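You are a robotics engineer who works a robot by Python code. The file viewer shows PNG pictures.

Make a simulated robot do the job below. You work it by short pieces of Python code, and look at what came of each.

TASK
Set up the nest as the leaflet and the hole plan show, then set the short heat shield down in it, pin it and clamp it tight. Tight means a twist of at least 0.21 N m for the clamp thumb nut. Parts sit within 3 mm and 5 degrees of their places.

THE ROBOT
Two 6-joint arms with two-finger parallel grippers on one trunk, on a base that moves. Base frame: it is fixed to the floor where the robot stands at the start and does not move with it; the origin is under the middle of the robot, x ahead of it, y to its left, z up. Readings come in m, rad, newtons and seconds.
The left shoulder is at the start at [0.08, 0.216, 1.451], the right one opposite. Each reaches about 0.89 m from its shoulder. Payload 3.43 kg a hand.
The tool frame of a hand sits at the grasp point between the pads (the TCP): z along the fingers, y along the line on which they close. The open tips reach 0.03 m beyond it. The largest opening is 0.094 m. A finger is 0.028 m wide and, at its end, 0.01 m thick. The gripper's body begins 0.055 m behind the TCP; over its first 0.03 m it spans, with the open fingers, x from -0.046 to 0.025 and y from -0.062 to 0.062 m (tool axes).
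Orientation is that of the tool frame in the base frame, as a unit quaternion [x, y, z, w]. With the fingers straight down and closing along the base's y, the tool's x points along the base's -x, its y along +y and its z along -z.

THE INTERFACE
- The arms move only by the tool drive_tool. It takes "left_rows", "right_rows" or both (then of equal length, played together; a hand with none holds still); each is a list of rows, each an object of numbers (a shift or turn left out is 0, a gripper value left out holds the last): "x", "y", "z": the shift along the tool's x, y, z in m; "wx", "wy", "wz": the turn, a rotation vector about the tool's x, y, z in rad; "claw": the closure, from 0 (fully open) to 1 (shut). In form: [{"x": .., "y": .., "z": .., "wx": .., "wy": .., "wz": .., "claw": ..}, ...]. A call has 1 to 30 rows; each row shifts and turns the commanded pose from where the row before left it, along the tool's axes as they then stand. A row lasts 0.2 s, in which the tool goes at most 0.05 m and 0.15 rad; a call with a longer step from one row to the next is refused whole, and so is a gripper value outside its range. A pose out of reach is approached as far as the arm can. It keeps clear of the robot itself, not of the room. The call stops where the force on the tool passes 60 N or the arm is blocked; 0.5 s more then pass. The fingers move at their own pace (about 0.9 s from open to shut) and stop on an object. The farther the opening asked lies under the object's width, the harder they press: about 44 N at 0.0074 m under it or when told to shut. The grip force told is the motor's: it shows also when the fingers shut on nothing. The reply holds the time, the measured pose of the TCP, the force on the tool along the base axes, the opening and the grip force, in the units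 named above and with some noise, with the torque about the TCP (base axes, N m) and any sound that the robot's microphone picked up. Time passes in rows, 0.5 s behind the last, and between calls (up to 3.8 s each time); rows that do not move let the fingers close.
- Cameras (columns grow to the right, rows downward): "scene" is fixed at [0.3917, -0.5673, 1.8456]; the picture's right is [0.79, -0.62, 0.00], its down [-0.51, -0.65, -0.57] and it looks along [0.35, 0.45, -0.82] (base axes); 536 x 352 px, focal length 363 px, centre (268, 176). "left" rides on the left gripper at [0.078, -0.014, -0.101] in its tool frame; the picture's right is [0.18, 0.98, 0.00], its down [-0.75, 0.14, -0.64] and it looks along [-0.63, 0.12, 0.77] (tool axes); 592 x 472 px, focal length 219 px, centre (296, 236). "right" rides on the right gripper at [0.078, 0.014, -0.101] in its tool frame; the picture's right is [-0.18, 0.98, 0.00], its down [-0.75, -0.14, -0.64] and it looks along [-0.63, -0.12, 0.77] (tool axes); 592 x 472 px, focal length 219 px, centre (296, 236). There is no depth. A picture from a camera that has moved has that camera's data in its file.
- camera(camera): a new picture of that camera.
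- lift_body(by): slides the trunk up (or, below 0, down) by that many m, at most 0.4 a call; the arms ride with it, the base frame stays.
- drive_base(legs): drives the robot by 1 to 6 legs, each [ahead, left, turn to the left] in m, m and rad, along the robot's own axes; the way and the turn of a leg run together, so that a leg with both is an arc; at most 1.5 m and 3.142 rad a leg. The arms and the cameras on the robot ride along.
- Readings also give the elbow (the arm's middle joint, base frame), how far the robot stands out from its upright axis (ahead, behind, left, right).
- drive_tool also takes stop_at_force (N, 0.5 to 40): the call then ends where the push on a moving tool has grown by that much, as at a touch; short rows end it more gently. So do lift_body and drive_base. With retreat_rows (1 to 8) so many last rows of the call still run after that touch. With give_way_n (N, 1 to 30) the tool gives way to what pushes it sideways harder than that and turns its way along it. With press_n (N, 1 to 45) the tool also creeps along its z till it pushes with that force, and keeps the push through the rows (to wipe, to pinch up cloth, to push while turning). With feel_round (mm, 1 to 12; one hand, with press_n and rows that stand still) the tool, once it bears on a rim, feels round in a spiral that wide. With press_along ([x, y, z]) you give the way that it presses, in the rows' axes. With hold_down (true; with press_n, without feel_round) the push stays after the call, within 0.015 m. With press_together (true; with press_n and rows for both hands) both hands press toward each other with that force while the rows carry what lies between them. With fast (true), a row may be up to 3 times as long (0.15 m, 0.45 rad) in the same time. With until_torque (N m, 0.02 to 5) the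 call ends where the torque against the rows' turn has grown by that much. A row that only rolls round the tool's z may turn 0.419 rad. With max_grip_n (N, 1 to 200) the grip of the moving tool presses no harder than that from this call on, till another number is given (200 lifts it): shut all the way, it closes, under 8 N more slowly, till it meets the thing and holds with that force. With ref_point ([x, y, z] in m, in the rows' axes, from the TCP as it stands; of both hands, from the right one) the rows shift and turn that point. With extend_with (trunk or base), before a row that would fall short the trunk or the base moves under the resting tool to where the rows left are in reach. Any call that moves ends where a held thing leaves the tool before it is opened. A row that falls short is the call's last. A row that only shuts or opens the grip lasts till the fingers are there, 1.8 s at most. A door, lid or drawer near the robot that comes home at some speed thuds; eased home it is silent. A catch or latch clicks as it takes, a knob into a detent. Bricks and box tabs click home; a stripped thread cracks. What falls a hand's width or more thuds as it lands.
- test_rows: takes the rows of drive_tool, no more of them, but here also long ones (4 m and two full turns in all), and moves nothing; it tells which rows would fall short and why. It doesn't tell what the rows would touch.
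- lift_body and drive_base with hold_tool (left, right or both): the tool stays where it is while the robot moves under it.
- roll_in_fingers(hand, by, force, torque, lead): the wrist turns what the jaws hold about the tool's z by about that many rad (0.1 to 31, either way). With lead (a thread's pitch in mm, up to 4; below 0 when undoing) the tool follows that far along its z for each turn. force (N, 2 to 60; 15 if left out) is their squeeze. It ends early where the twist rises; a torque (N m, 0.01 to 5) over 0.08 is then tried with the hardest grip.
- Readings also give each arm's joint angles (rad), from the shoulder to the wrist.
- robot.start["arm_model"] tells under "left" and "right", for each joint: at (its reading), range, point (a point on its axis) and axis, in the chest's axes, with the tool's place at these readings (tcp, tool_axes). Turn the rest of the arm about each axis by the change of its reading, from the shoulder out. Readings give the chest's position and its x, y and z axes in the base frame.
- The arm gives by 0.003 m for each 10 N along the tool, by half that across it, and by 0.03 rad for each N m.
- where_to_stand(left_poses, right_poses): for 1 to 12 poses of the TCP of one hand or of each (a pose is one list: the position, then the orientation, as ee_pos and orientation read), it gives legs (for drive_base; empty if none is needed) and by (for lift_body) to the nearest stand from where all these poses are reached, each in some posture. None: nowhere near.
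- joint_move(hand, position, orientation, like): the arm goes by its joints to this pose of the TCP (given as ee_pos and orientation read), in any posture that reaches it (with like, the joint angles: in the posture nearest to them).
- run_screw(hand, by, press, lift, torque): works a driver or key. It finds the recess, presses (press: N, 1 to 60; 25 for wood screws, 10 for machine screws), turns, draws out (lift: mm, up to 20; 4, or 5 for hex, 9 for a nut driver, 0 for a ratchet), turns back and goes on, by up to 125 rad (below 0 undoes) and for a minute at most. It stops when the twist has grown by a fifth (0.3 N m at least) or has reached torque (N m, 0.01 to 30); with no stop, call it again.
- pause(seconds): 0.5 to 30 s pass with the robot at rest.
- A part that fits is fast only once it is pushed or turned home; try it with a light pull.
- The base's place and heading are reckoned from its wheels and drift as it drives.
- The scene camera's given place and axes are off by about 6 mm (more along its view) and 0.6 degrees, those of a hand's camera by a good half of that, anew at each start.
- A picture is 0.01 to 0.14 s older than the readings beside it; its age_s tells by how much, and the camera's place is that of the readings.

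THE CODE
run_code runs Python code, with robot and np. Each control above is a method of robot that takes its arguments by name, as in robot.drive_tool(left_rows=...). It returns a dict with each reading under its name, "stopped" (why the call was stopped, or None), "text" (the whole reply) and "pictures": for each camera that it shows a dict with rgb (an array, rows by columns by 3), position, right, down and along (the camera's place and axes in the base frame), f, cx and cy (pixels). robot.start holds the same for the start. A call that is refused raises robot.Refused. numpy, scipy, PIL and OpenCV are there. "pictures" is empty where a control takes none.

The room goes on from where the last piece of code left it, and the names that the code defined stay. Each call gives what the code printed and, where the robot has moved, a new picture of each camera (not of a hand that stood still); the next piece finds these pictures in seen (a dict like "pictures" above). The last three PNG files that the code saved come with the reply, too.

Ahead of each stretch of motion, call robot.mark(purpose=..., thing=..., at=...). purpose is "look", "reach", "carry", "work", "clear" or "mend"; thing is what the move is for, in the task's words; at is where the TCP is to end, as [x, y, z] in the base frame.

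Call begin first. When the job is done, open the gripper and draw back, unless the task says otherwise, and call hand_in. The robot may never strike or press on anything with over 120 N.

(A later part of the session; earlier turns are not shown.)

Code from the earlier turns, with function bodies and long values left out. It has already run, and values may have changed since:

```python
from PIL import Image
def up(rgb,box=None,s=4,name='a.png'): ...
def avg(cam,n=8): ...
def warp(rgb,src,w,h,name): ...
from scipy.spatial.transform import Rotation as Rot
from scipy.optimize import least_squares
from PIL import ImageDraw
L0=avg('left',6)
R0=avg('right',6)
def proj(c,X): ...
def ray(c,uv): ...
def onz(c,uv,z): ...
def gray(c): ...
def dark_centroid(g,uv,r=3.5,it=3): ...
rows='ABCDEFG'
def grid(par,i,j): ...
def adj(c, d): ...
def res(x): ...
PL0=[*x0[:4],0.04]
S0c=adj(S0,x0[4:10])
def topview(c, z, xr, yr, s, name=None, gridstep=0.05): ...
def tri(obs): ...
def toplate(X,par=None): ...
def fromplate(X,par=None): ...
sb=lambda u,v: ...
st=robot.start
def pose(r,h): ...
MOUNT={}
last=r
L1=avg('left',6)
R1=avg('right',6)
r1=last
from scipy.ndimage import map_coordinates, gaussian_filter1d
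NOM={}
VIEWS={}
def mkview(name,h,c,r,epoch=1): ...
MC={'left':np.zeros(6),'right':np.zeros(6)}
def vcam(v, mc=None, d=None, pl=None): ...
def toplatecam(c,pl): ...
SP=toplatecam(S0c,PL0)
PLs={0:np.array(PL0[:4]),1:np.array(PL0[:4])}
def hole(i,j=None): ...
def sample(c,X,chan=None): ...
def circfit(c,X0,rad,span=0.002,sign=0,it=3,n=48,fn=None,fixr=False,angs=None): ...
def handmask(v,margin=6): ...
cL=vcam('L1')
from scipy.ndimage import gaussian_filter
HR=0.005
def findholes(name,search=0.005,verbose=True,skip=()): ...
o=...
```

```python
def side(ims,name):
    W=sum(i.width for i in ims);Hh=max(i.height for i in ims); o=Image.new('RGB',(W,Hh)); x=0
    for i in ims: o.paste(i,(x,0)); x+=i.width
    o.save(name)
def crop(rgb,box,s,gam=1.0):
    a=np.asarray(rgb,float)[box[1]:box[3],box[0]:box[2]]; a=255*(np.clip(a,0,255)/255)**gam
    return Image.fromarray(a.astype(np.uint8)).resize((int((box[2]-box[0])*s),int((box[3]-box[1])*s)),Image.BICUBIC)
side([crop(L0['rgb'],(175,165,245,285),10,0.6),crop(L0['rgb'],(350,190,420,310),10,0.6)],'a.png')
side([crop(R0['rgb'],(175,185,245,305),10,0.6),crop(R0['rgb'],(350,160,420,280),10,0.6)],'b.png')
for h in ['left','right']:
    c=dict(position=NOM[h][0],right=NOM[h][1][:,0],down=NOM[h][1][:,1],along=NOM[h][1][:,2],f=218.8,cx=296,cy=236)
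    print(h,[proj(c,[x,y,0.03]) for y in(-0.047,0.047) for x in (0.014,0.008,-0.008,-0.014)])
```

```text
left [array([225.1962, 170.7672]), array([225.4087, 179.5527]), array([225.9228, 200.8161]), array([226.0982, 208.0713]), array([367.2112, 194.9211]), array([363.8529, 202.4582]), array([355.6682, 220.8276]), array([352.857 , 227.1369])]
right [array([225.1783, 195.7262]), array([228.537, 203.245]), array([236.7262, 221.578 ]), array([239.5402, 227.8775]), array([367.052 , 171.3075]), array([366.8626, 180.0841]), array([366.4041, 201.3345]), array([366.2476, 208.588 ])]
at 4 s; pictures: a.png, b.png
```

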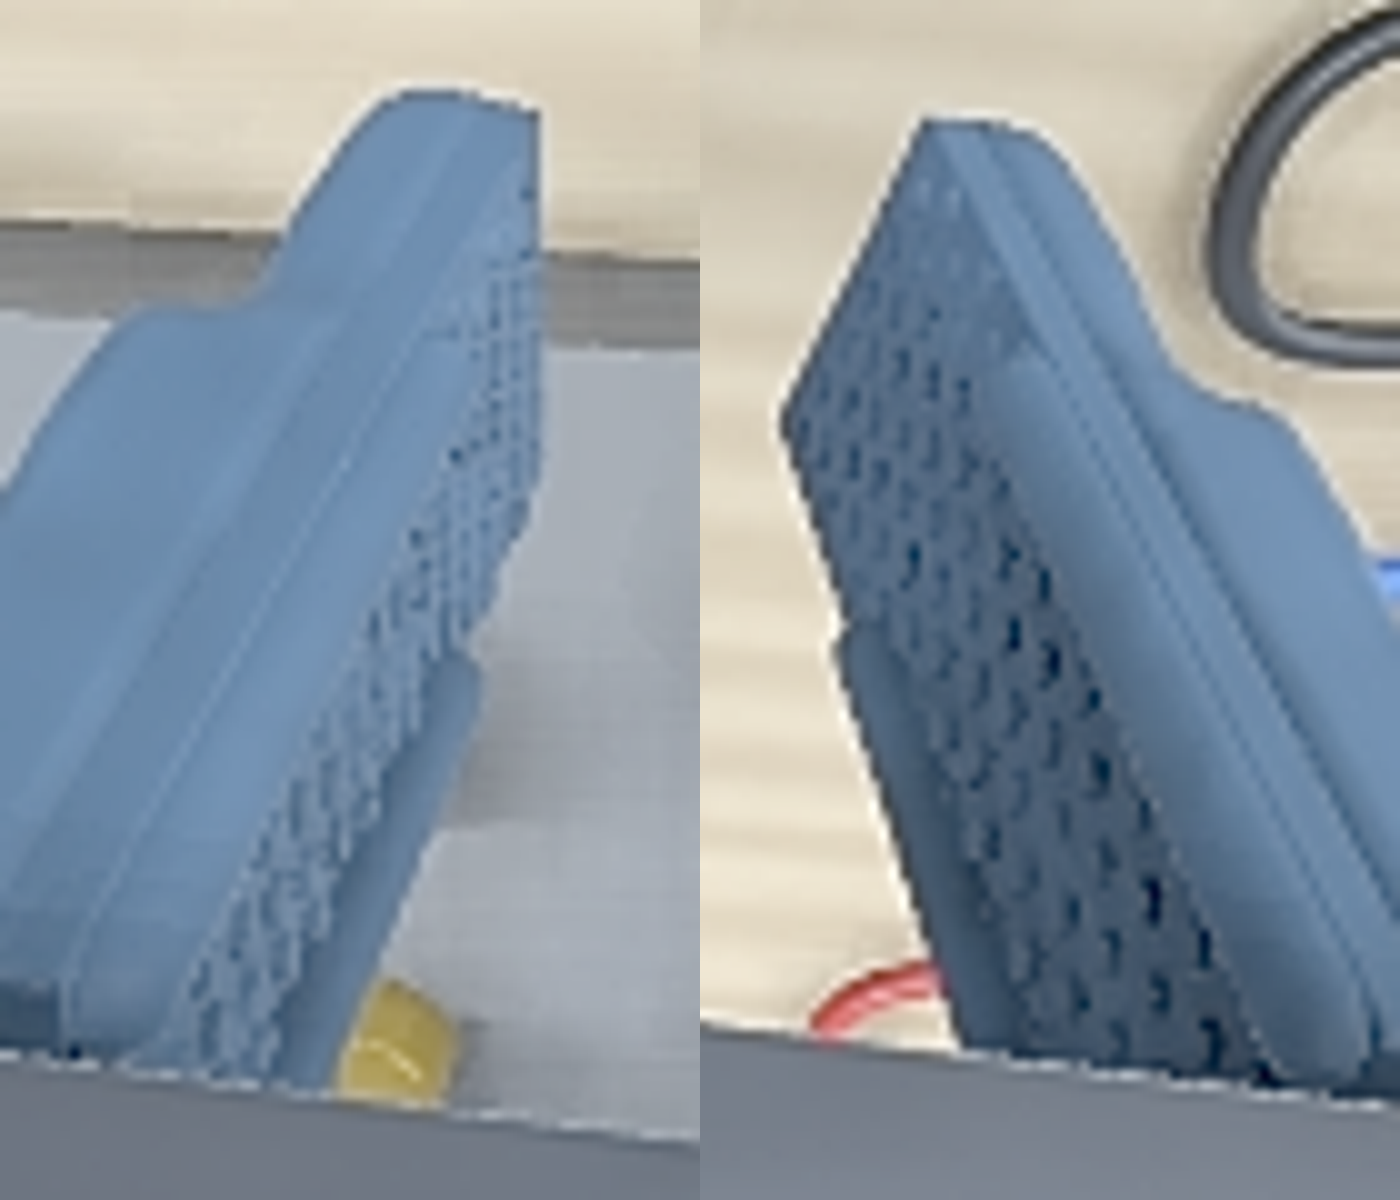

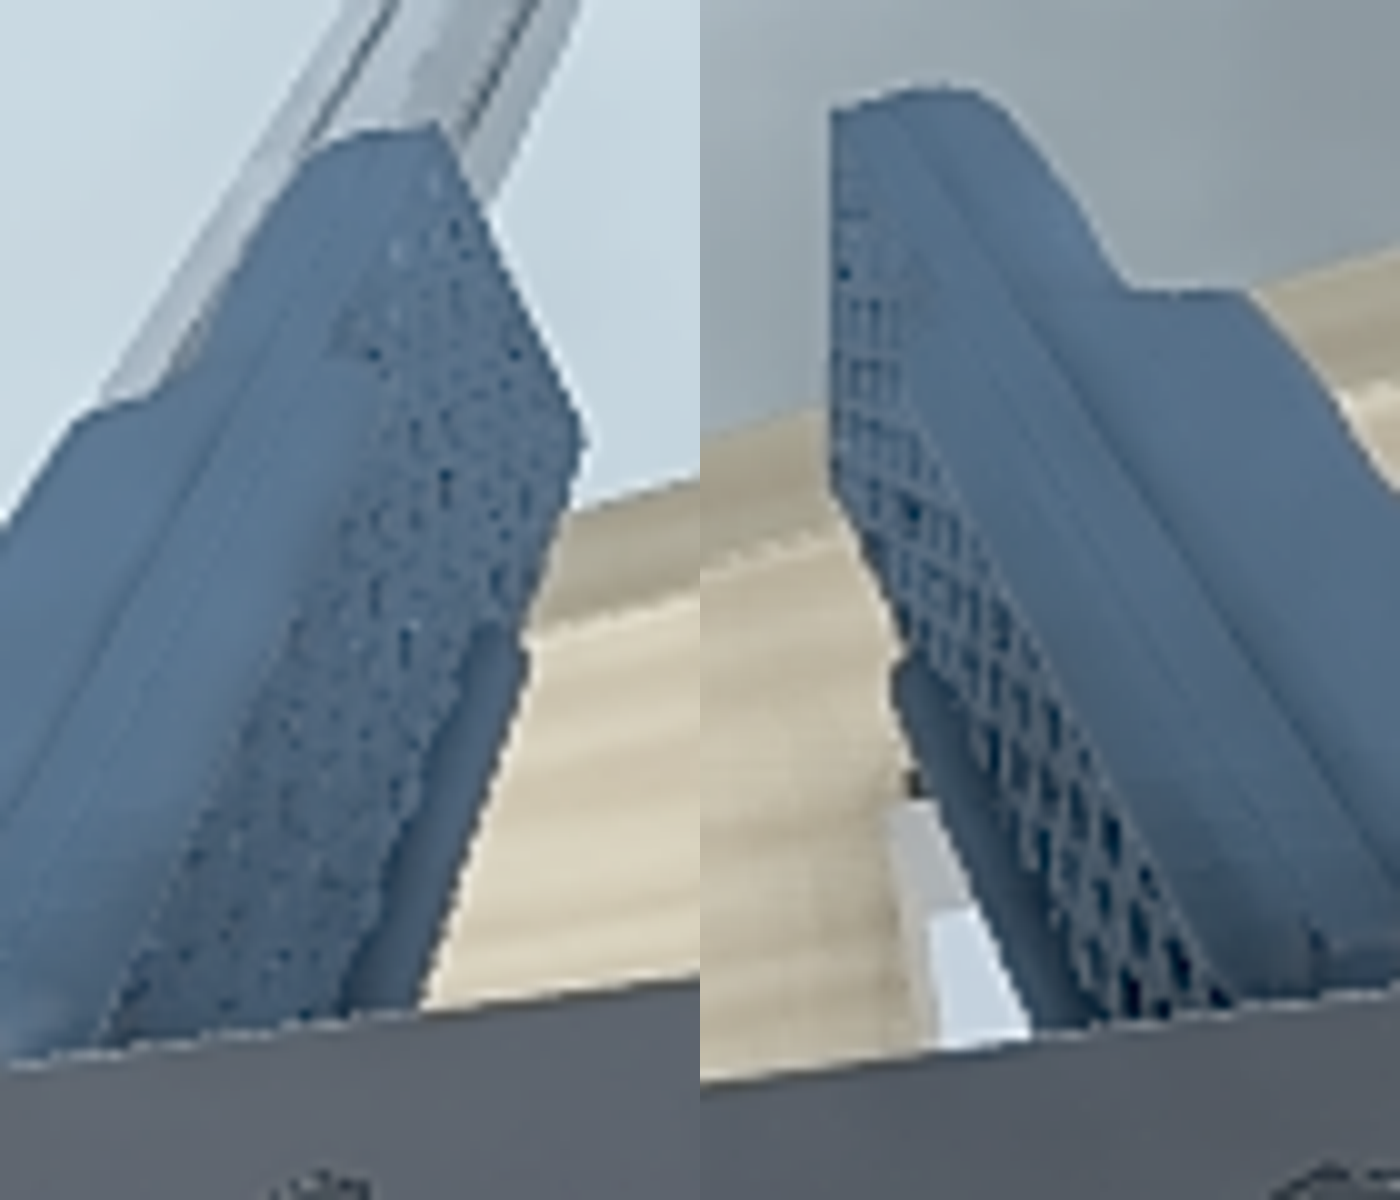

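```python
TIP={'left':[(+1,-1,(229.0,176.2),.3),(-1,-1,(229.3,213),1.0),(+1,+1,(372.2,202.0),.3),(-1,+1,(358.0,232.5),.4)],
     'right':[(+1,-1,(218.7,197.2),.3),(-1,-1,(233.8,228.2),.4),(+1,+1,(363.1,171.0),.3),(-1,+1,(363.0,208.5),1.0)]}
PTS={}   # name -> initial plate coords
SOBS={}  # scene observations
def addobs(view,name,uv,sig=0.3,X=None):
    v=VIEWS[view]; v['obs']=[o for o in v['obs'] if o[0]!=('p',name)]+[(('p',name),np.array(uv,float),sig)]
    if name not in PTS: PTS[name]=np.array(X,float)
def addcirc(view,name,X,rad,sig=0.25,**k):
    f=circfit(vcam(view),X,rad,**k)
    if f is None: print('no fit',name); return
    addobs(view,name,f['uv'],sig,f['X']); print(view,name,f['X'],round(f['r'],5),round(f['rms'],5)); return f
PRI=[]  # extra priors: functions of PTS dict
def BA(verbose=True):
    vs=[n for n in VIEWS if VIEWS[n]['obs']]; ps=list(PTS)
    x=np.r_[MC['left'],MC['right'],PLs[0],PLs[1][[0,1,3]],0.0135,0.047,0.03,np.concatenate([VIEWS[n]['d'] for n in vs]),np.concatenate([PTS[p] for p in ps]) if ps else []]
    def unpack(x):
        mc={'left':x[:6],'right':x[6:12]}; pl={0:x[12:16],1:np.array([x[16],x[17],x[14],x[18]])}
        ds={n:x[22+6*i:28+6*i] for i,n in enumerate(vs)}; o=22+6*len(vs); pt={p:x[o+3*i:o+3*i+3] for i,p in enumerate(ps)}
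        return mc,pl,ds,pt
    def res(x,split=False):
        mc,pl,ds,pt=unpack(x); o={}
        for h in mc:
            o['m'+h]=mc[h]/np.array([.003]*3+[.006]*3)
            A=Rot.from_rotvec(mc[h][3:]).as_matrix()@NOM[h][1]; c=dict(position=NOM[h][0]+mc[h][:3],right=A[:,0],down=A[:,1],along=A[:,2],f=218.8,cx=296,cy=236)
            o['t'+h]=np.concatenate([(proj(c,[a*x[19],b*x[20],x[21]])-uv)/s for a,b,uv,s in TIP[h]])
        o['fing']=(x[19:22]-[0.0135,0.047,0.03])/[.001,.0007,.0007]
        o['odo']=(pl[1]-pl[0])[[0,1,3]]/[.005,.005,.01]
        for n in vs:
            v=VIEWS[n]; c=vcam(v,mc[v['h']],ds[n],pl[v['epoch']])
            X=np.array([hole(*k[1:]) if k[0]=='h' else pt[k[1]] for k,_,_ in v['obs']]); UV=np.array([a[1] for a in v['obs']]); sg=np.array([a[2] for a in v['obs']])
            o[n]=((proj(c,X)-UV)/sg[:,None]).ravel(); o['d'+n]=ds[n]/np.array([.0003]*3+[.0012]*3)
        so=[(proj(SP,pt[p])-SOBS[p])/0.35 for p in ps if p in SOBS]
        if so: o['scene']=np.concatenate(so)
        if PRI: o['pri']=np.concatenate([np.atleast_1d(f(pt)) for f in PRI])
        o['weak']=np.concatenate([(pt[p]-PTS[p])/0.05 for p in ps]) if ps else np.zeros(1)
        return o if split else np.concatenate(list(o.values()))
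    r=least_squares(res,x,loss='soft_l1',f_scale=2.0,x_scale=0.001,max_nfev=30)
    mc,pl,ds,pt=unpack(r.x)
    for h in mc: MC[h]=mc[h].copy()
    for e in pl: PLs[e]=pl[e].copy()
    for n in vs: VIEWS[n]['d']=ds[n].copy()
    for p in ps: PTS[p]=pt[p].copy()
    cov=np.linalg.inv(r.jac.T@r.jac); sd=np.sqrt(np.diag(cov))
    if verbose:
        print('MC',MC,'\nsd',sd[:12]); print('PL',PLs,'sd',sd[12:19],'fing',r.x[19:22])
        print({k:round(float(np.sqrt(np.mean(a**2))),2) for k,a in res(r.x,True).items()})
    return r
for n,uv,z,rad in [('post1',(1335,350),0.0175,0.012),('post2',(933,252),0.0175,0.012),('post3',(487,143),0.0175,0.012),('loc1',(1378,880),0.048,0.010),('loc3',(720,762),0.048,0.010),('loc4',(350,695),0.048,0.010)]:
    addcirc('L1',n,onz(vcam('L1'),np.array(uv)/4.5,z),rad,sig=0.25 if 'post' in n else 0.5)
addcirc('L0','post4',onz(vcam('L0'),np.array((96.25,280.5)),0.0175),0.012)
for n,p in zip(['post1','post2','post3','post4'],[(457,362),(562,453),(675,547),(790,645)]):
    f=circfit(SP,onz(SP,sb(*p),0.0175),0.012,span=0.004); SOBS[n]=sb(*p); print(n,sb(*p),f['uv'])
for n,a,b in [('nut1',(123.3,102.8),(263.25,237.5)),('strap1',(165.9,139.5),(40.75,228)),('strap2',(157.2,121.1),(133.75,250.75)),('screwR',(160,150.1),(12.5,193)),('screwL',(110.9,104),(305.25,210))]:
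    SOBS[n]=np.array(a); addobs('L0',n,b,0.4,onz(SP,np.array(a),0))
for n,p in [('loc1',(578,153)),('loc3',(786,314)),('loc4',(897,400))]: SOBS[n]=sb(*p)
addobs('L1','screwFR',(355/4.5,970/4.5),0.4,[0.19,0.24,-0.012]); SOBS['screwFR']=sb(1338,485)
for n,a,b in [('bk2_fr',(349,1007),(1105,328)),('bk2_fl',(627,1048),(1003,258)),('bk2_br',(410,1118),(1177,282)),('bk1_fl',(1163,1124),(800,100)),('bk1_bl',(1150,1217),(872,62))]:
    addobs('L1',n,np.array(a)/4.5,0.4,onz(SP,sb(*b),0.05)); SOBS[n]=sb(*b)
PRI.append(lambda pt:np.array([pt['post%d'%k][2]-pt['post1'][2] for k in(2,3,4)]+[pt['loc%d'%k][2]-pt['loc1'][2] for k in(3,4)])/0.0001)
PRI.append(lambda pt:np.concatenate([pt['post1']-2*pt['post2']+pt['post3'],pt['post2']-2*pt['post3']+pt['post4']])/0.0004)
r=BA()
for p in PTS: print(p,PTS[p])
```

```text
L1 post1 [-0.0296  0.4961  0.0175] 0.01226 0.00015
L1 post2 [-0.03    0.4282  0.0175] 0.01218 0.00016
L1 post3 [-0.0305  0.3604  0.0175] 0.01214 0.00014
L1 loc1 [0.0539 0.5213 0.048 ] 0.01038 0.00042
L1 loc3 [0.0527 0.3927 0.048 ] 0.01031 0.00041
L1 loc4 [0.0522 0.3287 0.048 ] 0.01033 0.00048
L0 post4 [-0.0272  0.2939  0.0175] 0.01215 0.00046
post1 [140.7  91.2] [140.7147  91.052 ]
post2 [151.2 100.3] [151.3435  99.9878]
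post3 [162.5 109.7] [162.4161 109.4891]
post4 [174.  119.5] [173.8098 119.4867]
MC {'left': array([ 0.0023, -0.0025,  0.0031,  0.0099, -0.0043, -0.0059]), 'right': array([-0.0017,  0.0023,  0.0015, -0.009 ,  0.0001,  0.005 ])} 
sd [0.0009 0.0005 0.0014 0.0024 0.0026 0.0015 0.0008 0.0003 0.0014 0.0015 0.0014 0.0012]
PL {0: array([0.73  , 0.027 , 0.9105, 0.1254]), 1: array([0.7298, 0.0257, 0.9105, 0.1252])} sd [0.001  0.0006 0.0015 0.0013 0.0009 0.0003 0.0011] fing [0.0135 0.0474 0.0298]
{'mleft': 1.04, 'tleft': 0.63, 'mright': 0.83, 'tright': 0.46, 'fing': 0.38, 'odo': 0.16, 'L0': 0.27, 'dL0': 0.32, 'R0': 0.35, 'dR0': 0.21, 'L1': 0.21, 'dL1': 0.26, 'R1': 0.22, 'dR1': 0.23, 'scene': 0.51, 'pri': 0.19, 'weak': 0.0}
post1 [-0.0294  0.4905  0.0172]
post2 [-0.0294  0.4242  0.0172]
post3 [-0.0294  0.3579  0.0172]
loc1 [0.0503 0.5154 0.0491]
loc3 [0.0506 0.3912 0.0491]
loc4 [0.0509 0.3288 0.0491]
post4 [-0.0294  0.2917  0.0172]
nut1 [-0.1036  0.4982  0.0034]
strap1 [-0.0964  0.2541 -0.0007]
strap2 [-0.0684  0.3427 -0.0004]
screwR [-0.1327  0.2406 -0.0117]
screwL [-0.133   0.5422 -0.0114]
screwFR [ 0.1712  0.2402 -0.0106]
bk2_fr [0.1237 0.3023 0.0528]
bk2_fl [0.1242 0.3586 0.0519]
bk2_br [0.1572 0.3024 0.0531]
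bk1_fl [0.1242 0.4793 0.0509]
bk1_bl [0.1579 0.4789 0.0514]
at 4 s; pictures: none, as the robot has not moved
```

```python
from scipy.spatial.transform import Slerp
def W(X): return fromplate(X,PLs[1])
def PP(X): return toplate(X,PLs[1])
RD=Rot.from_quat([0,1,0,0])
def ori(yaw=0.0,tilt=None):
    Rr=Rot.from_euler('z',yaw)*RD
    if tilt is not None: Rr=Rot.from_rotvec(tilt)*Rr
    return Rot.from_euler('z',PLs[1][3])*Rr
def state(h,r=None):
    r=last if r is None else r
    p,Rr=pose(r,h); Q=Rot.from_euler('z',-PLs[1][3])*Rr*RD.inv()
    yaw=np.arctan2(Q.as_matrix()[1,0],Q.as_matrix()[0,0]); t=(Q*Rot.from_euler('z',-yaw)).as_rotvec()
    return PP(p),yaw,t
def show(h,r=None):
    r=last if r is None else r
    p,y,t=state(h,r); Z=Rot.from_euler('z',-PLs[1][3])
    print(h,'t=%.1f'%r['clock'],'p',p,'yaw %.4f'%y,'tilt',t[:2],'F',np.round(Z.apply(r[h+'_contact_force']),1),'T',np.round(Z.apply(r[h+'_wrist_torque']),2),'w',r[h+'_grip_width'],'g',r[h+'_grasp_force'],'chestz',r['chest position'][2],'stop:',r['stopped'])
    std=('clock','left_','right_','trunk travel','robot x','stands out','chest ')
    ex=[l for l in r['text'].split('\n') if not l.startswith(std)]
    if ex: print('   ',ex)
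def claw(w): return float(np.clip(1-w/0.094,0,1))
def plan(h,wps,vmax=0.04,wmax=0.13,blend=0.03,start=None,nmin=1,ease=2.0):
    """wps: list of (plate pos, Rot in base frame or None). returns list of (pos base, Rot)"""
    p0,R0_=pose(last,h) if start is None else start
    Ps=[p0]+[W(w[0]) for w in wps]; Rs=[R0_]+[w[1] for w in wps]
    seg=[np.linalg.norm(Ps[i+1]-Ps[i]) for i in range(len(wps))]
    cum=np.r_[0,np.cumsum(np.maximum(seg,1e-5))]
    ks=[i for i in range(len(Rs)) if Rs[i] is not None]
    if ks[-1]!=len(Rs)-1: Rs[-1]=Rs[ks[-1]]; ks.append(len(Rs)-1)
    sl=Slerp(cum[ks],Rot.concatenate([Rs[k] for k in ks]))
    s=np.linspace(0,cum[-1],600); X=np.stack([np.interp(s,cum,[p[k] for p in Ps]) for k in range(3)],1)
    for i in range(1,len(Ps)-1):
        b=min(wps[i-1][2] if len(wps[i-1])>2 else blend,0.5*seg[i-1] if i>1 else 0.9*seg[i-1],0.5*seg[i] if i<len(Ps)-2 else 0.9*seg[i])
        if b<1e-4: continue
        a=Ps[i]+(Ps[i-1]-Ps[i])/seg[i-1]*b; c=Ps[i]+(Ps[i+1]-Ps[i])/seg[i]*b
        m=np.abs(s-cum[i])<b; t=((s[m]-cum[i]+b)/(2*b))[:,None]
        X[m]=(1-t)**2*a+2*t*(1-t)*Ps[i]+t*t*c
    Q=sl(np.clip(s,0,cum[-1]))
    ds=np.linalg.norm(np.diff(X,axis=0),axis=1); dw=(Q[:-1].inv()*Q[1:]).magnitude()
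    # slow down in corners
    T=np.diff(X,axis=0)/np.maximum(ds,1e-9)[:,None]; dth=np.r_[0,np.linalg.norm(np.diff(T,axis=0),axis=1)]*(ds>1e-7)
    cost=np.r_[0,np.cumsum(np.maximum(np.maximum(ds/vmax,dw/wmax),dth/0.7)+1e-9)]
    C=cost[-1]; n=max(nmin,int(np.ceil(C+ease))); tt=np.linspace(0,n,n*20+1); e=min(ease,n/2)
    v=np.minimum(1,np.minimum(tt,n-tt)/max(e,1e-6)); u=np.r_[0,np.cumsum((v[1:]+v[:-1])/2)]; u=(u/u[-1]*C)[::20]
    si=np.interp(u,cost,s)
    return [(np.array([np.interp(a,s,X[:,k]) for k in range(3)]),sl(min(a,cum[-1]))) for a in si]
def torows(poses,cl=None):
    out=[]
    for k in range(1,len(poses)):
        (p,a),(q,b)=poses[k-1],poses[k]; t=a.inv().apply(q-p); w=(a.inv()*b).as_rotvec()
        row=dict(zip(['x','y','z','wx','wy','wz'],[round(float(x),6) for x in [*t,*w]]))
        if cl is not None:
            c=cl(k,len(poses)-1) if callable(cl) else cl
            if c is not None: row['claw']=float(c)
        out.append(row)
    return out
def drive(h,rws,**k):
    global last
    r=robot.drive_tool(**{h+'_rows':rws},**k); last=r; show(h); return r
def go(h,wps,cl=None,test=True,kw={},**k):
    ps=plan(h,wps,**k); rws=torows(ps,cl)
    if test:
        t=robot.test_rows(**{h+'_rows':rws})
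        if TESTOK not in t['text']: print('TEST:',t['text']); raise RuntimeError('rows fall short')
    return drive(h,rws,**kw)
NV=[1]
def snap(h,n=4):
    NV[0]+=1; name=h[0].upper()+str(NV[0]); mkview(name,h,avg(h,n),last); return name
def mark(purpose,thing,X): robot.mark(purpose=purpose,thing=thing,at=[round(float(a),4) for a in W(X)])
show('left');show('right')
tgt=PTS['post1']*[1,1,0]+[0,0,0.065]
ps=plan('left',[([PTS['post1'][0]+0.005,PTS['post1'][1],0.105],None),(tgt,ori(0))])
rws=torows(ps,claw(0.046)); print(len(rws)); t=robot.test_rows(left_rows=rws); print(t)
```

```text
left t=4.5 p [0.0347 0.5058 0.1241] yaw 0.0069 tilt [-0.002   0.0001] F [-0.2  0.1 -1.7] T [-0.01 -0.03  0.01] w 0.0942 g 0.1 chestz 1.4861 stop: None
right t=4.5 p [ 0.0396 -0.2799  0.1243] yaw 0.0069 tilt [ 0.0019 -0.0021] F [-0.3  0.4 -0.5] T [-0.01  0.01  0.03] w 0.0939 g 0.0 chestz 1.4861 stop: None
5
{'stopped': None, 'text': 'every row is in reach', 'every row is in reach': '', 'pictures': {}}
at 4 s; pictures: scene
```

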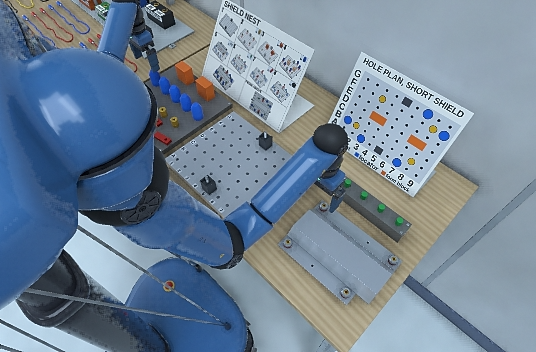

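```python
TESTOK='every row is in reach'
mark('reach','rest post',PTS['post1']*[1,1,0]+[0,0,0.025])
go('left',[([PTS['post1'][0]+0.005,PTS['post1'][1],0.105],None),(tgt,ori(0))],cl=claw(0.046))
n=snap('left'); print(n, tgt)
for k in (1,2,3,4): 
    f=circfit(vcam(n),PTS['post%d'%k],0.012); print(k,f and (f['X']-PTS['post%d'%k],f['r'],f['rms']))
up(VIEWS[n]['rgb'],(100,60,450,330),4,'a.png')
```

```text
left t=5.8 p [-0.0295  0.4921  0.0639] yaw -0.0031 tilt [ 0.0017 -0.0041] F [-0.4 -0.5  0.8] T [-0.02  0.    0.01] w 0.0458 g 0.1 chestz 1.4864 stop: None
    ["left joints allow a turn about the tool's z of: [2.269, -3.665]"]
L2 [-0.0294  0.4905  0.065 ]
1 (array([-0.0003,  0.0006,  0.    ]), np.float64(0.012018477290998076), np.float64(0.00020658713144685602))
2 (array([-0.0003,  0.0005,  0.    ]), np.float64(0.01200414498567035), np.float64(0.00017032906240490995))
3 (array([-0.0002,  0.0002,  0.    ]), np.float64(0.011999552243562639), np.float64(0.0002054155164529552))
4 None
at 6 s; pictures: scene, left, a.png
```

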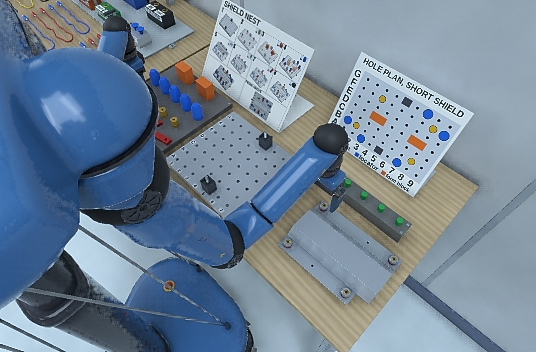

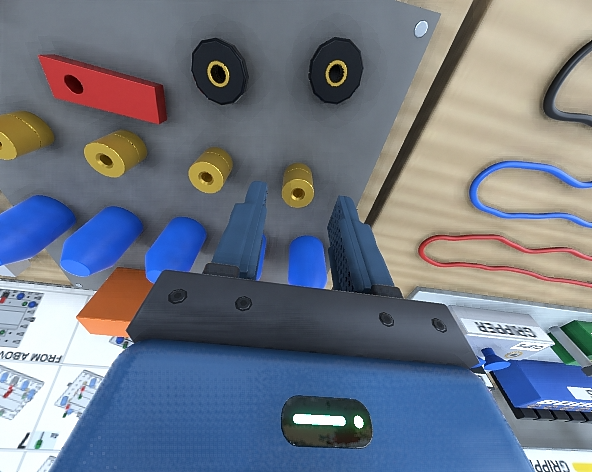

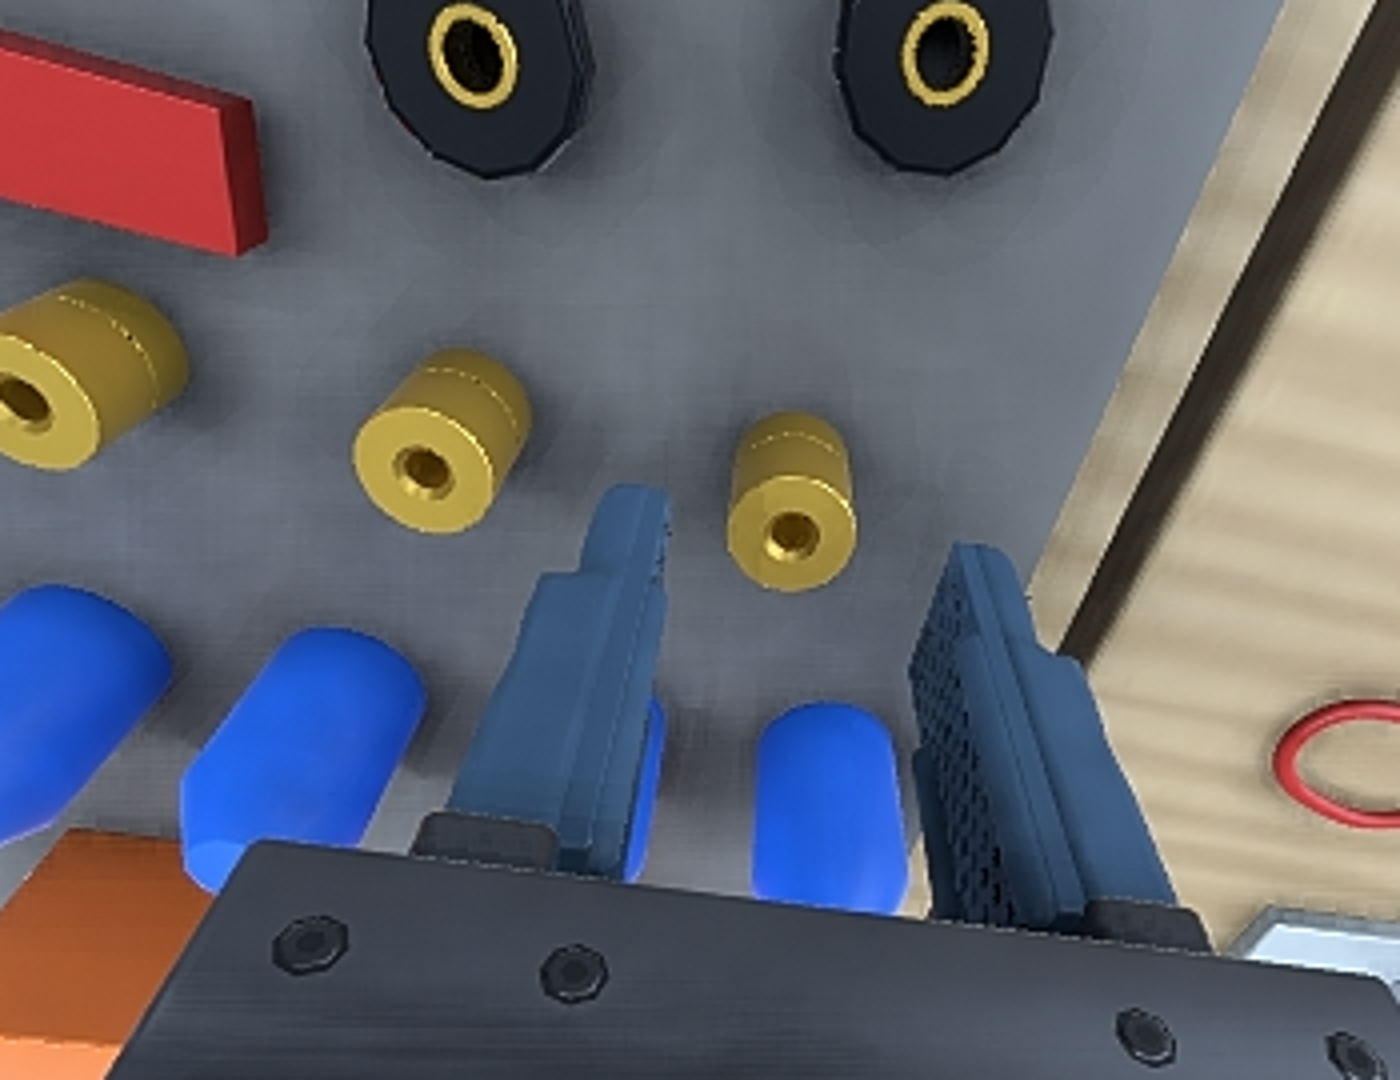

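```python
for k in (1,2,3): addcirc('L2','post%d'%k,PTS['post%d'%k],0.012)
c=vcam('L2')
addcirc('L2','nut1',PTS['nut1'],0.0060,span=0.001,sign=-1)
addcirc('L0','nut1',PTS['nut1'],0.0060,span=0.001,sign=-1)
addcirc('L2','nut2',onz(c,np.array([218.5,73.7]),0.0034),0.0060,span=0.001,sign=-1); SOBS['nut2']=sb(420,556)
addcirc('L2','strap2',PTS['strap2'],0.0045,span=0.002,sign=1)
addcirc('L0','strap2',PTS['strap2'],0.0045,span=0.002,sign=1)
addcirc('L0','strap1',PTS['strap1'],0.0045,span=0.002,sign=1)
addcirc('L2','screwL',PTS['screwL'],0.004,span=0.002,sign=-1)
PRI.append(lambda pt:np.array([pt['nut1'][2]-pt['nut2'][2],pt['strap1'][2]-pt['strap2'][2]])/0.0001)
r=BA()
for p in PTS: print(p,PTS[p])
```

```text
L2 post1 [-0.0297  0.4911  0.0172] 0.01202 0.00021
L2 post2 [-0.0296  0.4246  0.0172] 0.012 0.00017
L2 post3 [-0.0296  0.3581  0.0172] 0.012 0.00021
L2 nut1 [-0.1038  0.4993  0.0034] 0.00612 9e-05
L0 nut1 [-0.1035  0.4986  0.0034] 0.00626 0.00018
L2 nut2 [-0.0906  0.4317  0.0034] 0.00617 0.00013
L2 strap2 [-0.0683  0.3427 -0.0004] 0.00488 0.00012
L0 strap2 [-0.0684  0.3431 -0.0004] 0.00456 0.00038
L0 strap1 [-0.0965  0.2542 -0.0007] 0.00472 0.00036
L2 screwL [-0.1321  0.543  -0.0114] 0.00343 0.0001
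MC {'left': array([ 0.0025, -0.0028,  0.003 ,  0.0082, -0.0056, -0.0064]), 'right': array([-0.0016,  0.0024,  0.0013, -0.0089,  0.0001,  0.0052])} 
sd [0.0009 0.0005 0.0014 0.002  0.0022 0.0015 0.0008 0.0003 0.0014 0.0014 0.0014 0.0011]
PL {0: array([0.7301, 0.027 , 0.9106, 0.1252]), 1: array([0.7296, 0.0258, 0.9106, 0.125 ])} sd [0.001  0.0005 0.0014 0.0012 0.0008 0.0003 0.0009] fing [0.0136 0.0475 0.0298]
{'mleft': 1.04, 'tleft': 0.67, 'mright': 0.82, 'tright': 0.47, 'fing': 0.44, 'odo': 0.15, 'L0': 0.39, 'dL0': 0.54, 'R0': 0.35, 'dR0': 0.22, 'L1': 0.22, 'dL1': 0.46, 'R1': 0.22, 'dR1': 0.23, 'L2': 0.2, 'dL2': 0.51, 'scene': 0.52, 'pri': 0.1, 'weak': 0.0}
post1 [-0.0295  0.4906  0.0171]
post2 [-0.0295  0.4243  0.0171]
post3 [-0.0295  0.3579  0.0171]
loc1 [0.0503 0.5155 0.049 ]
loc3 [0.0506 0.3912 0.049 ]
loc4 [0.0508 0.3288 0.049 ]
post4 [-0.0294  0.2916  0.0171]
nut1 [-0.1037  0.4988  0.0037]
strap1 [-0.0966  0.2543 -0.0006]
strap2 [-0.068   0.3425 -0.0006]
screwR [-0.1327  0.2406 -0.0118]
screwL [-0.1321  0.5428 -0.0125]
screwFR [ 0.1713  0.2404 -0.0108]
bk2_fr [0.1237 0.3023 0.0526]
bk2_fl [0.1242 0.3586 0.0518]
bk2_br [0.1572 0.3025 0.053 ]
bk1_fl [0.1243 0.4794 0.0508]
bk1_bl [0.158  0.479  0.0514]
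nut2 [-0.0905  0.4315  0.0037]
at 6 s; pictures: none, as the robot has not moved
```

```python
g=PTS['post1']*[1,1,0]+[0,0,0.025]
go('left',[(g,ori(0))],cl=claw(0.040),vmax=0.025)
drive('left',[{'claw':1.0}])
n=snap('left'); print(n,g)
def intool(n,X):
    v=VIEWS[n]; return (Rot.from_rotvec(v['d'][3:])*v['R']).inv().apply(W(X)-v['p']-v['d'][:3])
for k in (1,2,3): 
    f=circfit(vcam(n),PTS['post%d'%k],0.012); print(k,f and (f['X']-PTS['post%d'%k],f['r'],f['rms']))
up(VIEWS[n]['rgb'],(200,140,400,300),6,'a.png')
```

```text
left t=7.2 p [-0.0283  0.4891  0.0265] yaw 0.0031 tilt [0.0024 0.0059] F [-0.3  0.   0.2] T [-0.02 -0.01 -0.02] w 0.0399 g 0.0 chestz 1.4863 stop: None
    ["left joints allow a turn about the tool's z of: [2.269, -3.665]"]
left t=7.9 p [-0.0281  0.4892  0.0262] yaw 0.0031 tilt [0.0024 0.0059] F [ 0.4 -1.   0.3] T [-0.01 -0.01 -0.01] w 0.0232 g 43.5 chestz 1.4863 stop: None
    ["left joints allow a turn about the tool's z of: [2.269, -3.665]"]
L3 [-0.0295  0.4906  0.025 ]
1 (array([ 0.001 , -0.0003,  0.    ]), np.float64(0.011562663548831715), np.float64(0.0008268202679412963))
2 (array([ 0.0011, -0.0002,  0.    ]), np.float64(0.012057457360975112), np.float64(0.0001665406943045122))
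3 (array([ 0.0012, -0.0007,  0.    ]), np.float64(0.012111191658991839), np.float64(0.00014708628073055718))
at 8 s; pictures: scene, left, a.png
```

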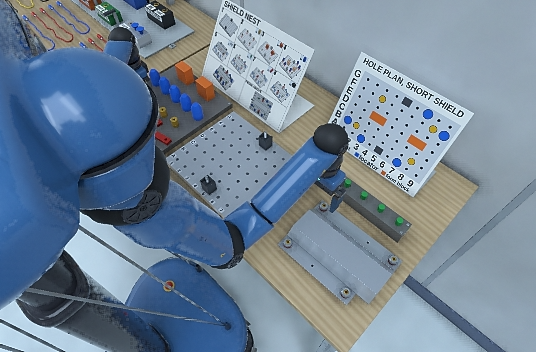

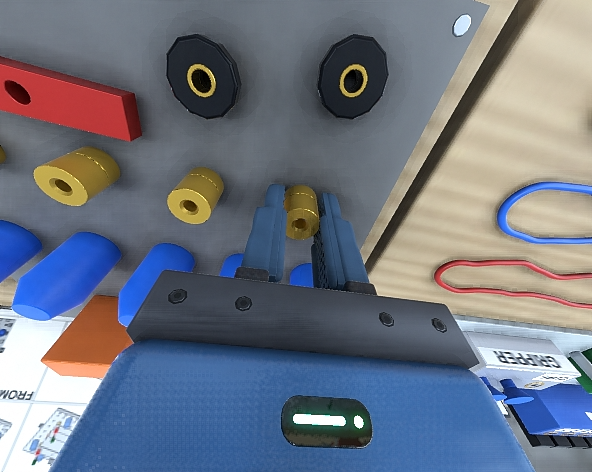

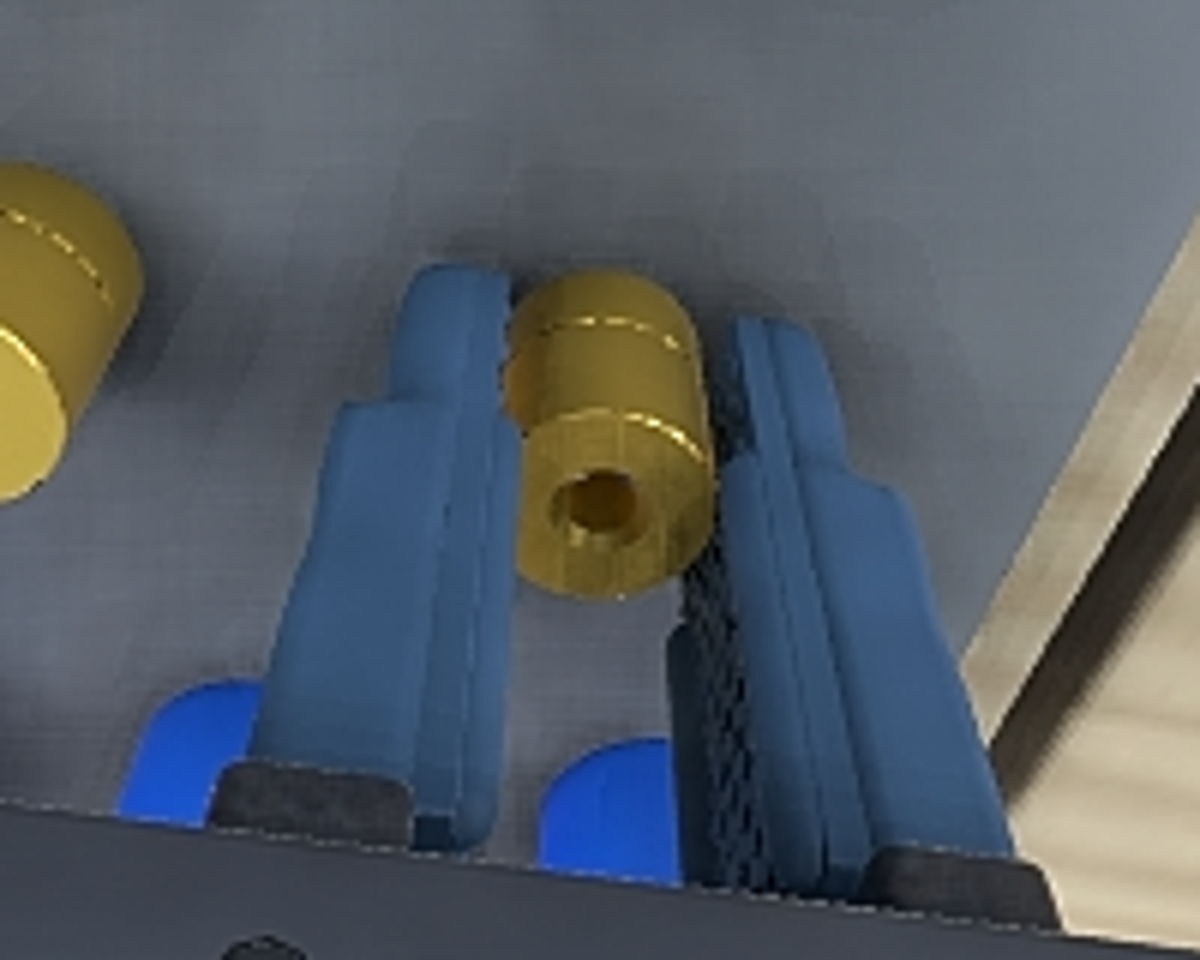

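```python
def toolcam(v):
    if isinstance(v,str): v=VIEWS[v]
    h=v['h']; mc=MC[h]; F=RD.as_matrix()
    pos=F@(NOM[h][0]+mc[:3]); A=F@Rot.from_rotvec(mc[3:]).as_matrix()@NOM[h][1]
    return dict(position=pos,right=A[:,0],down=A[:,1],along=A[:,2],f=v['f'],cx=v['cx'],cy=v['cy'],rgb=v['rgb'])
def hand2plate(v,Xh):
    if isinstance(v,str): v=VIEWS[v]
    return PP(v['p']+v['d'][:3]+(Rot.from_rotvec(v['d'][3:])*v['R']).apply(RD.apply(Xh)))
def plate2hand(v,X):
    if isinstance(v,str): v=VIEWS[v]
    return RD.inv().apply((Rot.from_rotvec(v['d'][3:])*v['R']).inv().apply(W(X)-v['p']-v['d'][:3]))
for k in (2,3): addcirc('L3','post%d'%k,PTS['post%d'%k],0.012)
for k in (1,2): addcirc('L3','nut%d'%k,PTS['nut%d'%k],0.0061,span=0.001,sign=-1)
addcirc('L3','strap2',PTS['strap2'],0.0048,span=0.002,sign=1)
addcirc('L3','screwL',PTS['screwL'],0.0035,span=0.002,sign=-1)
r=BA(); print(VIEWS['L3']['d'])
Xh=plate2hand('L3',PTS['post1']); print('pred',Xh)
def drawcirc(c,items,box,s,name,gam=0.8):
    im=crop(c['rgb'],box,s,gam); d=ImageDraw.Draw(im); a=np.linspace(0,2*np.pi,40)
    for X,rad in items:
        for u,v in (proj(c,np.array(X)+rad*np.stack([np.cos(a),np.sin(a),0*a],1))-box[:2])*s: d.ellipse([u-1.2,v-1.2,u+1.2,v+1.2],fill='red')
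    if name: im.save(name)
    return im
tc=toolcam('L3'); angs=np.radians(np.r_[np.linspace(-50,35,14),np.linspace(130,230,16)])
f=circfit(tc,Xh,0.012,span=0.0015,fixr=True,angs=angs); print(f)
fb=circfit(tc,Xh-[0,0,0.03],0.012,span=0.0015,fixr=True,angs=np.radians(np.linspace(115,245,24))); print(fb)
drawcirc(tc,[(f['X'],0.012),(fb['X'],0.012)],(270,170,340,250),12,'a.png')
HP=f['X'].copy()
mark('carry','rest post',hole('B2')+[0,0,0.039])
p=state('left')[0]; T=hole('B2')-HP*[1,1,0]
go('left',[(p+[0,0,0.066],None,0.035),(T+[0,0,0.092],None,0.022),(T+[0,0,0.064],ori(0))],vmax=0.04)
n=snap('left'); o=findholes(n,0.004); print(n,T)
```

```text
L3 post2 [-0.0284  0.4241  0.0171] 0.01206 0.00017
L3 post3 [-0.0283  0.3572  0.0171] 0.01211 0.00015
L3 nut1 [-0.103   0.4988  0.0037] 0.00612 9e-05
L3 nut2 [-0.0898  0.4313  0.0037] 0.00618 9e-05
L3 strap2 [-0.0671  0.3418 -0.0006] 0.0049 0.00012
L3 screwL [-0.1315  0.5431 -0.0125] 0.00344 8e-05
MC {'left': array([ 0.0028, -0.0029,  0.0031,  0.0077, -0.0069, -0.0063]), 'right': array([-0.0015,  0.0024,  0.0012, -0.009 ,  0.0001,  0.0054])} 
sd [0.0009 0.0004 0.0014 0.0019 0.0021 0.0015 0.0008 0.0003 0.0014 0.0014 0.0014 0.0011]
PL {0: array([0.7299, 0.027 , 0.9109, 0.1252]), 1: array([0.7297, 0.0258, 0.9109, 0.1246])} sd [0.001  0.0005 0.0014 0.0012 0.0008 0.0003 0.0009] fing [0.0136 0.0475 0.0298]
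{'mleft': 1.07, 'tleft': 0.69, 'mright': 0.83, 'tright': 0.48, 'fing': 0.46, 'odo': 0.15, 'L0': 0.41, 'dL0': 0.55, 'R0': 0.34, 'dR0': 0.23, 'L1': 0.21, 'dL1': 0.32, 'R1': 0.22, 'dR1': 0.23, 'L2': 0.17, 'dL2': 0.73, 'L3': 0.15, 'dL3': 0.66, 'scene': 0.54, 'pri': 0.09, 'weak': 0.0}
[-0.0004 -0.     -0.0003  0.0005  0.0001 -0.0001]
pred [-0.0009  0.0013 -0.0084]
{'X': array([-0.001 ,  0.0004, -0.0084]), 'r': 0.012, 'rms': np.float64(0.0004774011115473743), 'uv': array([300.498 , 224.9704]), 'con': np.float32(4.8164463)}
{'X': array([-0.0003,  0.0003, -0.0384]), 'r': 0.012, 'rms': np.float64(0.0002259520964370097), 'uv': array([299.7597, 200.1526]), 'con': np.float32(2.953004)}
left t=11.5 p [-0.081   0.1185  0.0659] yaw -0.0045 tilt [ 0.0019 -0.0021] F [ 0.2 -0.3 -1. ] T [-0.   -0.01 -0.02] w 0.0231 g 44.2 chestz 1.4864 stop: None
    ["left joints allow a turn about the tool's z of: [3.142, -2.793]"]
L4 30 holes; mean off [ 0.0004 -0.0015  0.    ] r 0.005121410858705084
L4 [-0.079   0.1196  0.    ]
at 11 s; pictures: scene, left, a.png
```

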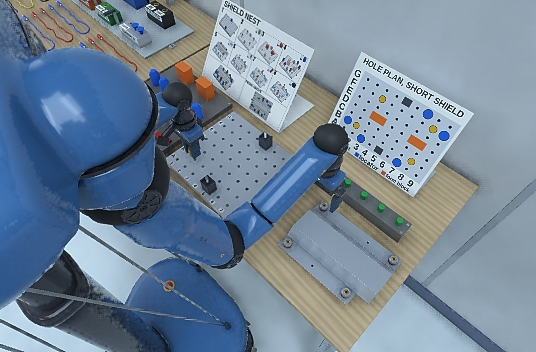

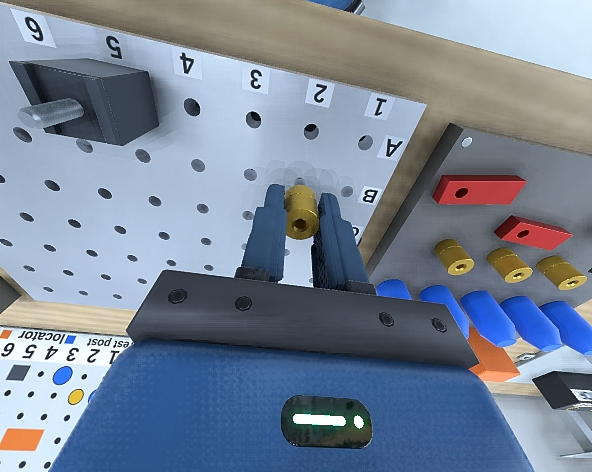

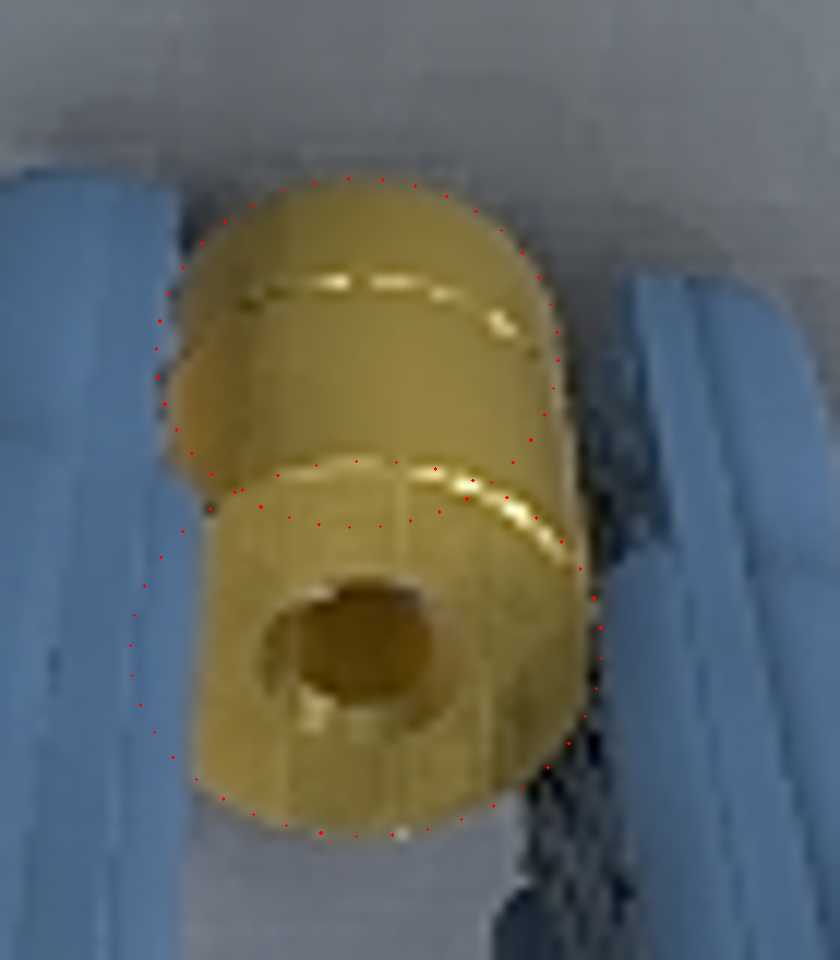

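```python
c=vcam('L4')
for k in (2,3,4): addcirc('L4','post%d'%k,PTS['post%d'%k],0.012)
for k in (1,2): addcirc('L4','strap%d'%k,PTS['strap%d'%k],0.0048,span=0.002,sign=1)
addcirc('L4','screwR',PTS['screwR'],0.0035,span=0.002,sign=-1)
r=BA(); print(VIEWS['L4']['d'])
for p in PTS: print(p,PTS[p])
tc=toolcam('L4')
f=circfit(tc,Xh,0.012,span=0.0015,fixr=True,angs=angs); print(f)
fb=circfit(tc,Xh-[0,0,0.03],0.012,span=0.0015,fixr=True,angs=np.radians(np.linspace(115,245,24))); print(fb)
print('post top',hand2plate('L4',f['X']),'bottom',hand2plate('L4',fb['X']))
side([drawcirc(tc,[(f['X'],0.012),(fb['X'],0.012),(fb['X']-[0,0,0.016],0.0045),(plate2hand('L4',hole('B2')),0.005)],(270,160,340,250),12,None),crop(VIEWS['L4']['rgb'],(270,160,340,250),12)],'a.png')
up(VIEWS['L4']['rgb'],(0,30,180,170),7,'b.png')
up(avg('scene',4)['rgb'],(160,110,240,190),10,'c.png')
```

```text
L4 post2 [-0.0301  0.4256  0.0172] 0.01208 0.00043
L4 post3 [-0.03    0.3591  0.0172] 0.01213 0.00044
L4 post4 [-0.0299  0.2928  0.0172] 0.01202 0.00032
L4 strap1 [-0.0972  0.2545 -0.0006] 0.0048 0.00016
L4 strap2 [-0.0686  0.3429 -0.0006] 0.0048 0.00033
L4 screwR [-0.1327  0.2399 -0.0119] 0.00353 0.00014
MC {'left': array([ 0.0019, -0.0025,  0.004 ,  0.0082, -0.0056, -0.0053]), 'right': array([-0.002 ,  0.0022,  0.0019, -0.0093,  0.0002,  0.0053])} 
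sd [0.0007 0.0003 0.0013 0.0011 0.0012 0.0009 0.0007 0.0003 0.0013 0.0014 0.0014 0.001 ]
PL {0: array([0.7302, 0.0267, 0.9103, 0.1255]), 1: array([0.73  , 0.0256, 0.9103, 0.1244])} sd [0.0008 0.0004 0.0013 0.001  0.0007 0.0003 0.0007] fing [0.0135 0.0472 0.0297]
{'mleft': 1.04, 'tleft': 0.72, 'mright': 0.88, 'tright': 0.51, 'fing': 0.26, 'odo': 0.15, 'L0': 0.49, 'dL0': 0.86, 'R0': 0.34, 'dR0': 0.22, 'L1': 0.22, 'dL1': 0.39, 'R1': 0.21, 'dR1': 0.38, 'L2': 0.15, 'dL2': 0.69, 'L3': 0.15, 'dL3': 0.67, 'L4': 0.28, 'dL4': 0.91, 'scene': 0.6, 'pri': 0.12, 'weak': 0.0}
[ 0.0004  0.0003 -0.0003  0.0013  0.0005  0.0001]
post1 [-0.0297  0.4908  0.0174]
post2 [-0.0297  0.4248  0.0174]
post3 [-0.0297  0.3586  0.0174]
loc1 [0.0502 0.5158 0.0486]
loc3 [0.0505 0.3915 0.0486]
loc4 [0.0506 0.3291 0.0486]
post4 [-0.0298  0.2925  0.0174]
nut1 [-0.1035  0.499   0.0036]
strap1 [-0.0966  0.2548 -0.0006]
strap2 [-0.068   0.343  -0.0006]
screwR [-0.1321  0.2404 -0.0121]
screwL [-0.1318  0.543  -0.0124]
screwFR [ 0.1712  0.2405 -0.0112]
bk2_fr [0.1235 0.3025 0.0521]
bk2_fl [0.1241 0.3588 0.0513]
bk2_br [0.1571 0.3027 0.0525]
bk1_fl [0.1242 0.4796 0.0504]
bk1_bl [0.158  0.4792 0.0509]
nut2 [-0.0904  0.4319  0.0036]
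{'X': array([-0.0008,  0.0006, -0.0084]), 'r': 0.012, 'rms': np.float64(0.0004742971843712866), 'uv': array([300.7332, 225.2734]), 'con': np.float32(14.231821)}
{'X': array([ 0.0001, -0.0001, -0.0384]), 'r': 0.012, 'rms': np.float64(0.00033437029773593385), 'uv': array([299.1479, 200.4619]), 'con': np.float32(5.651021)}
post top [-0.0817  0.1196  0.0578] bottom [-0.0808  0.119   0.0278]
at 11 s; pictures: a.png, b.png, c.png
```

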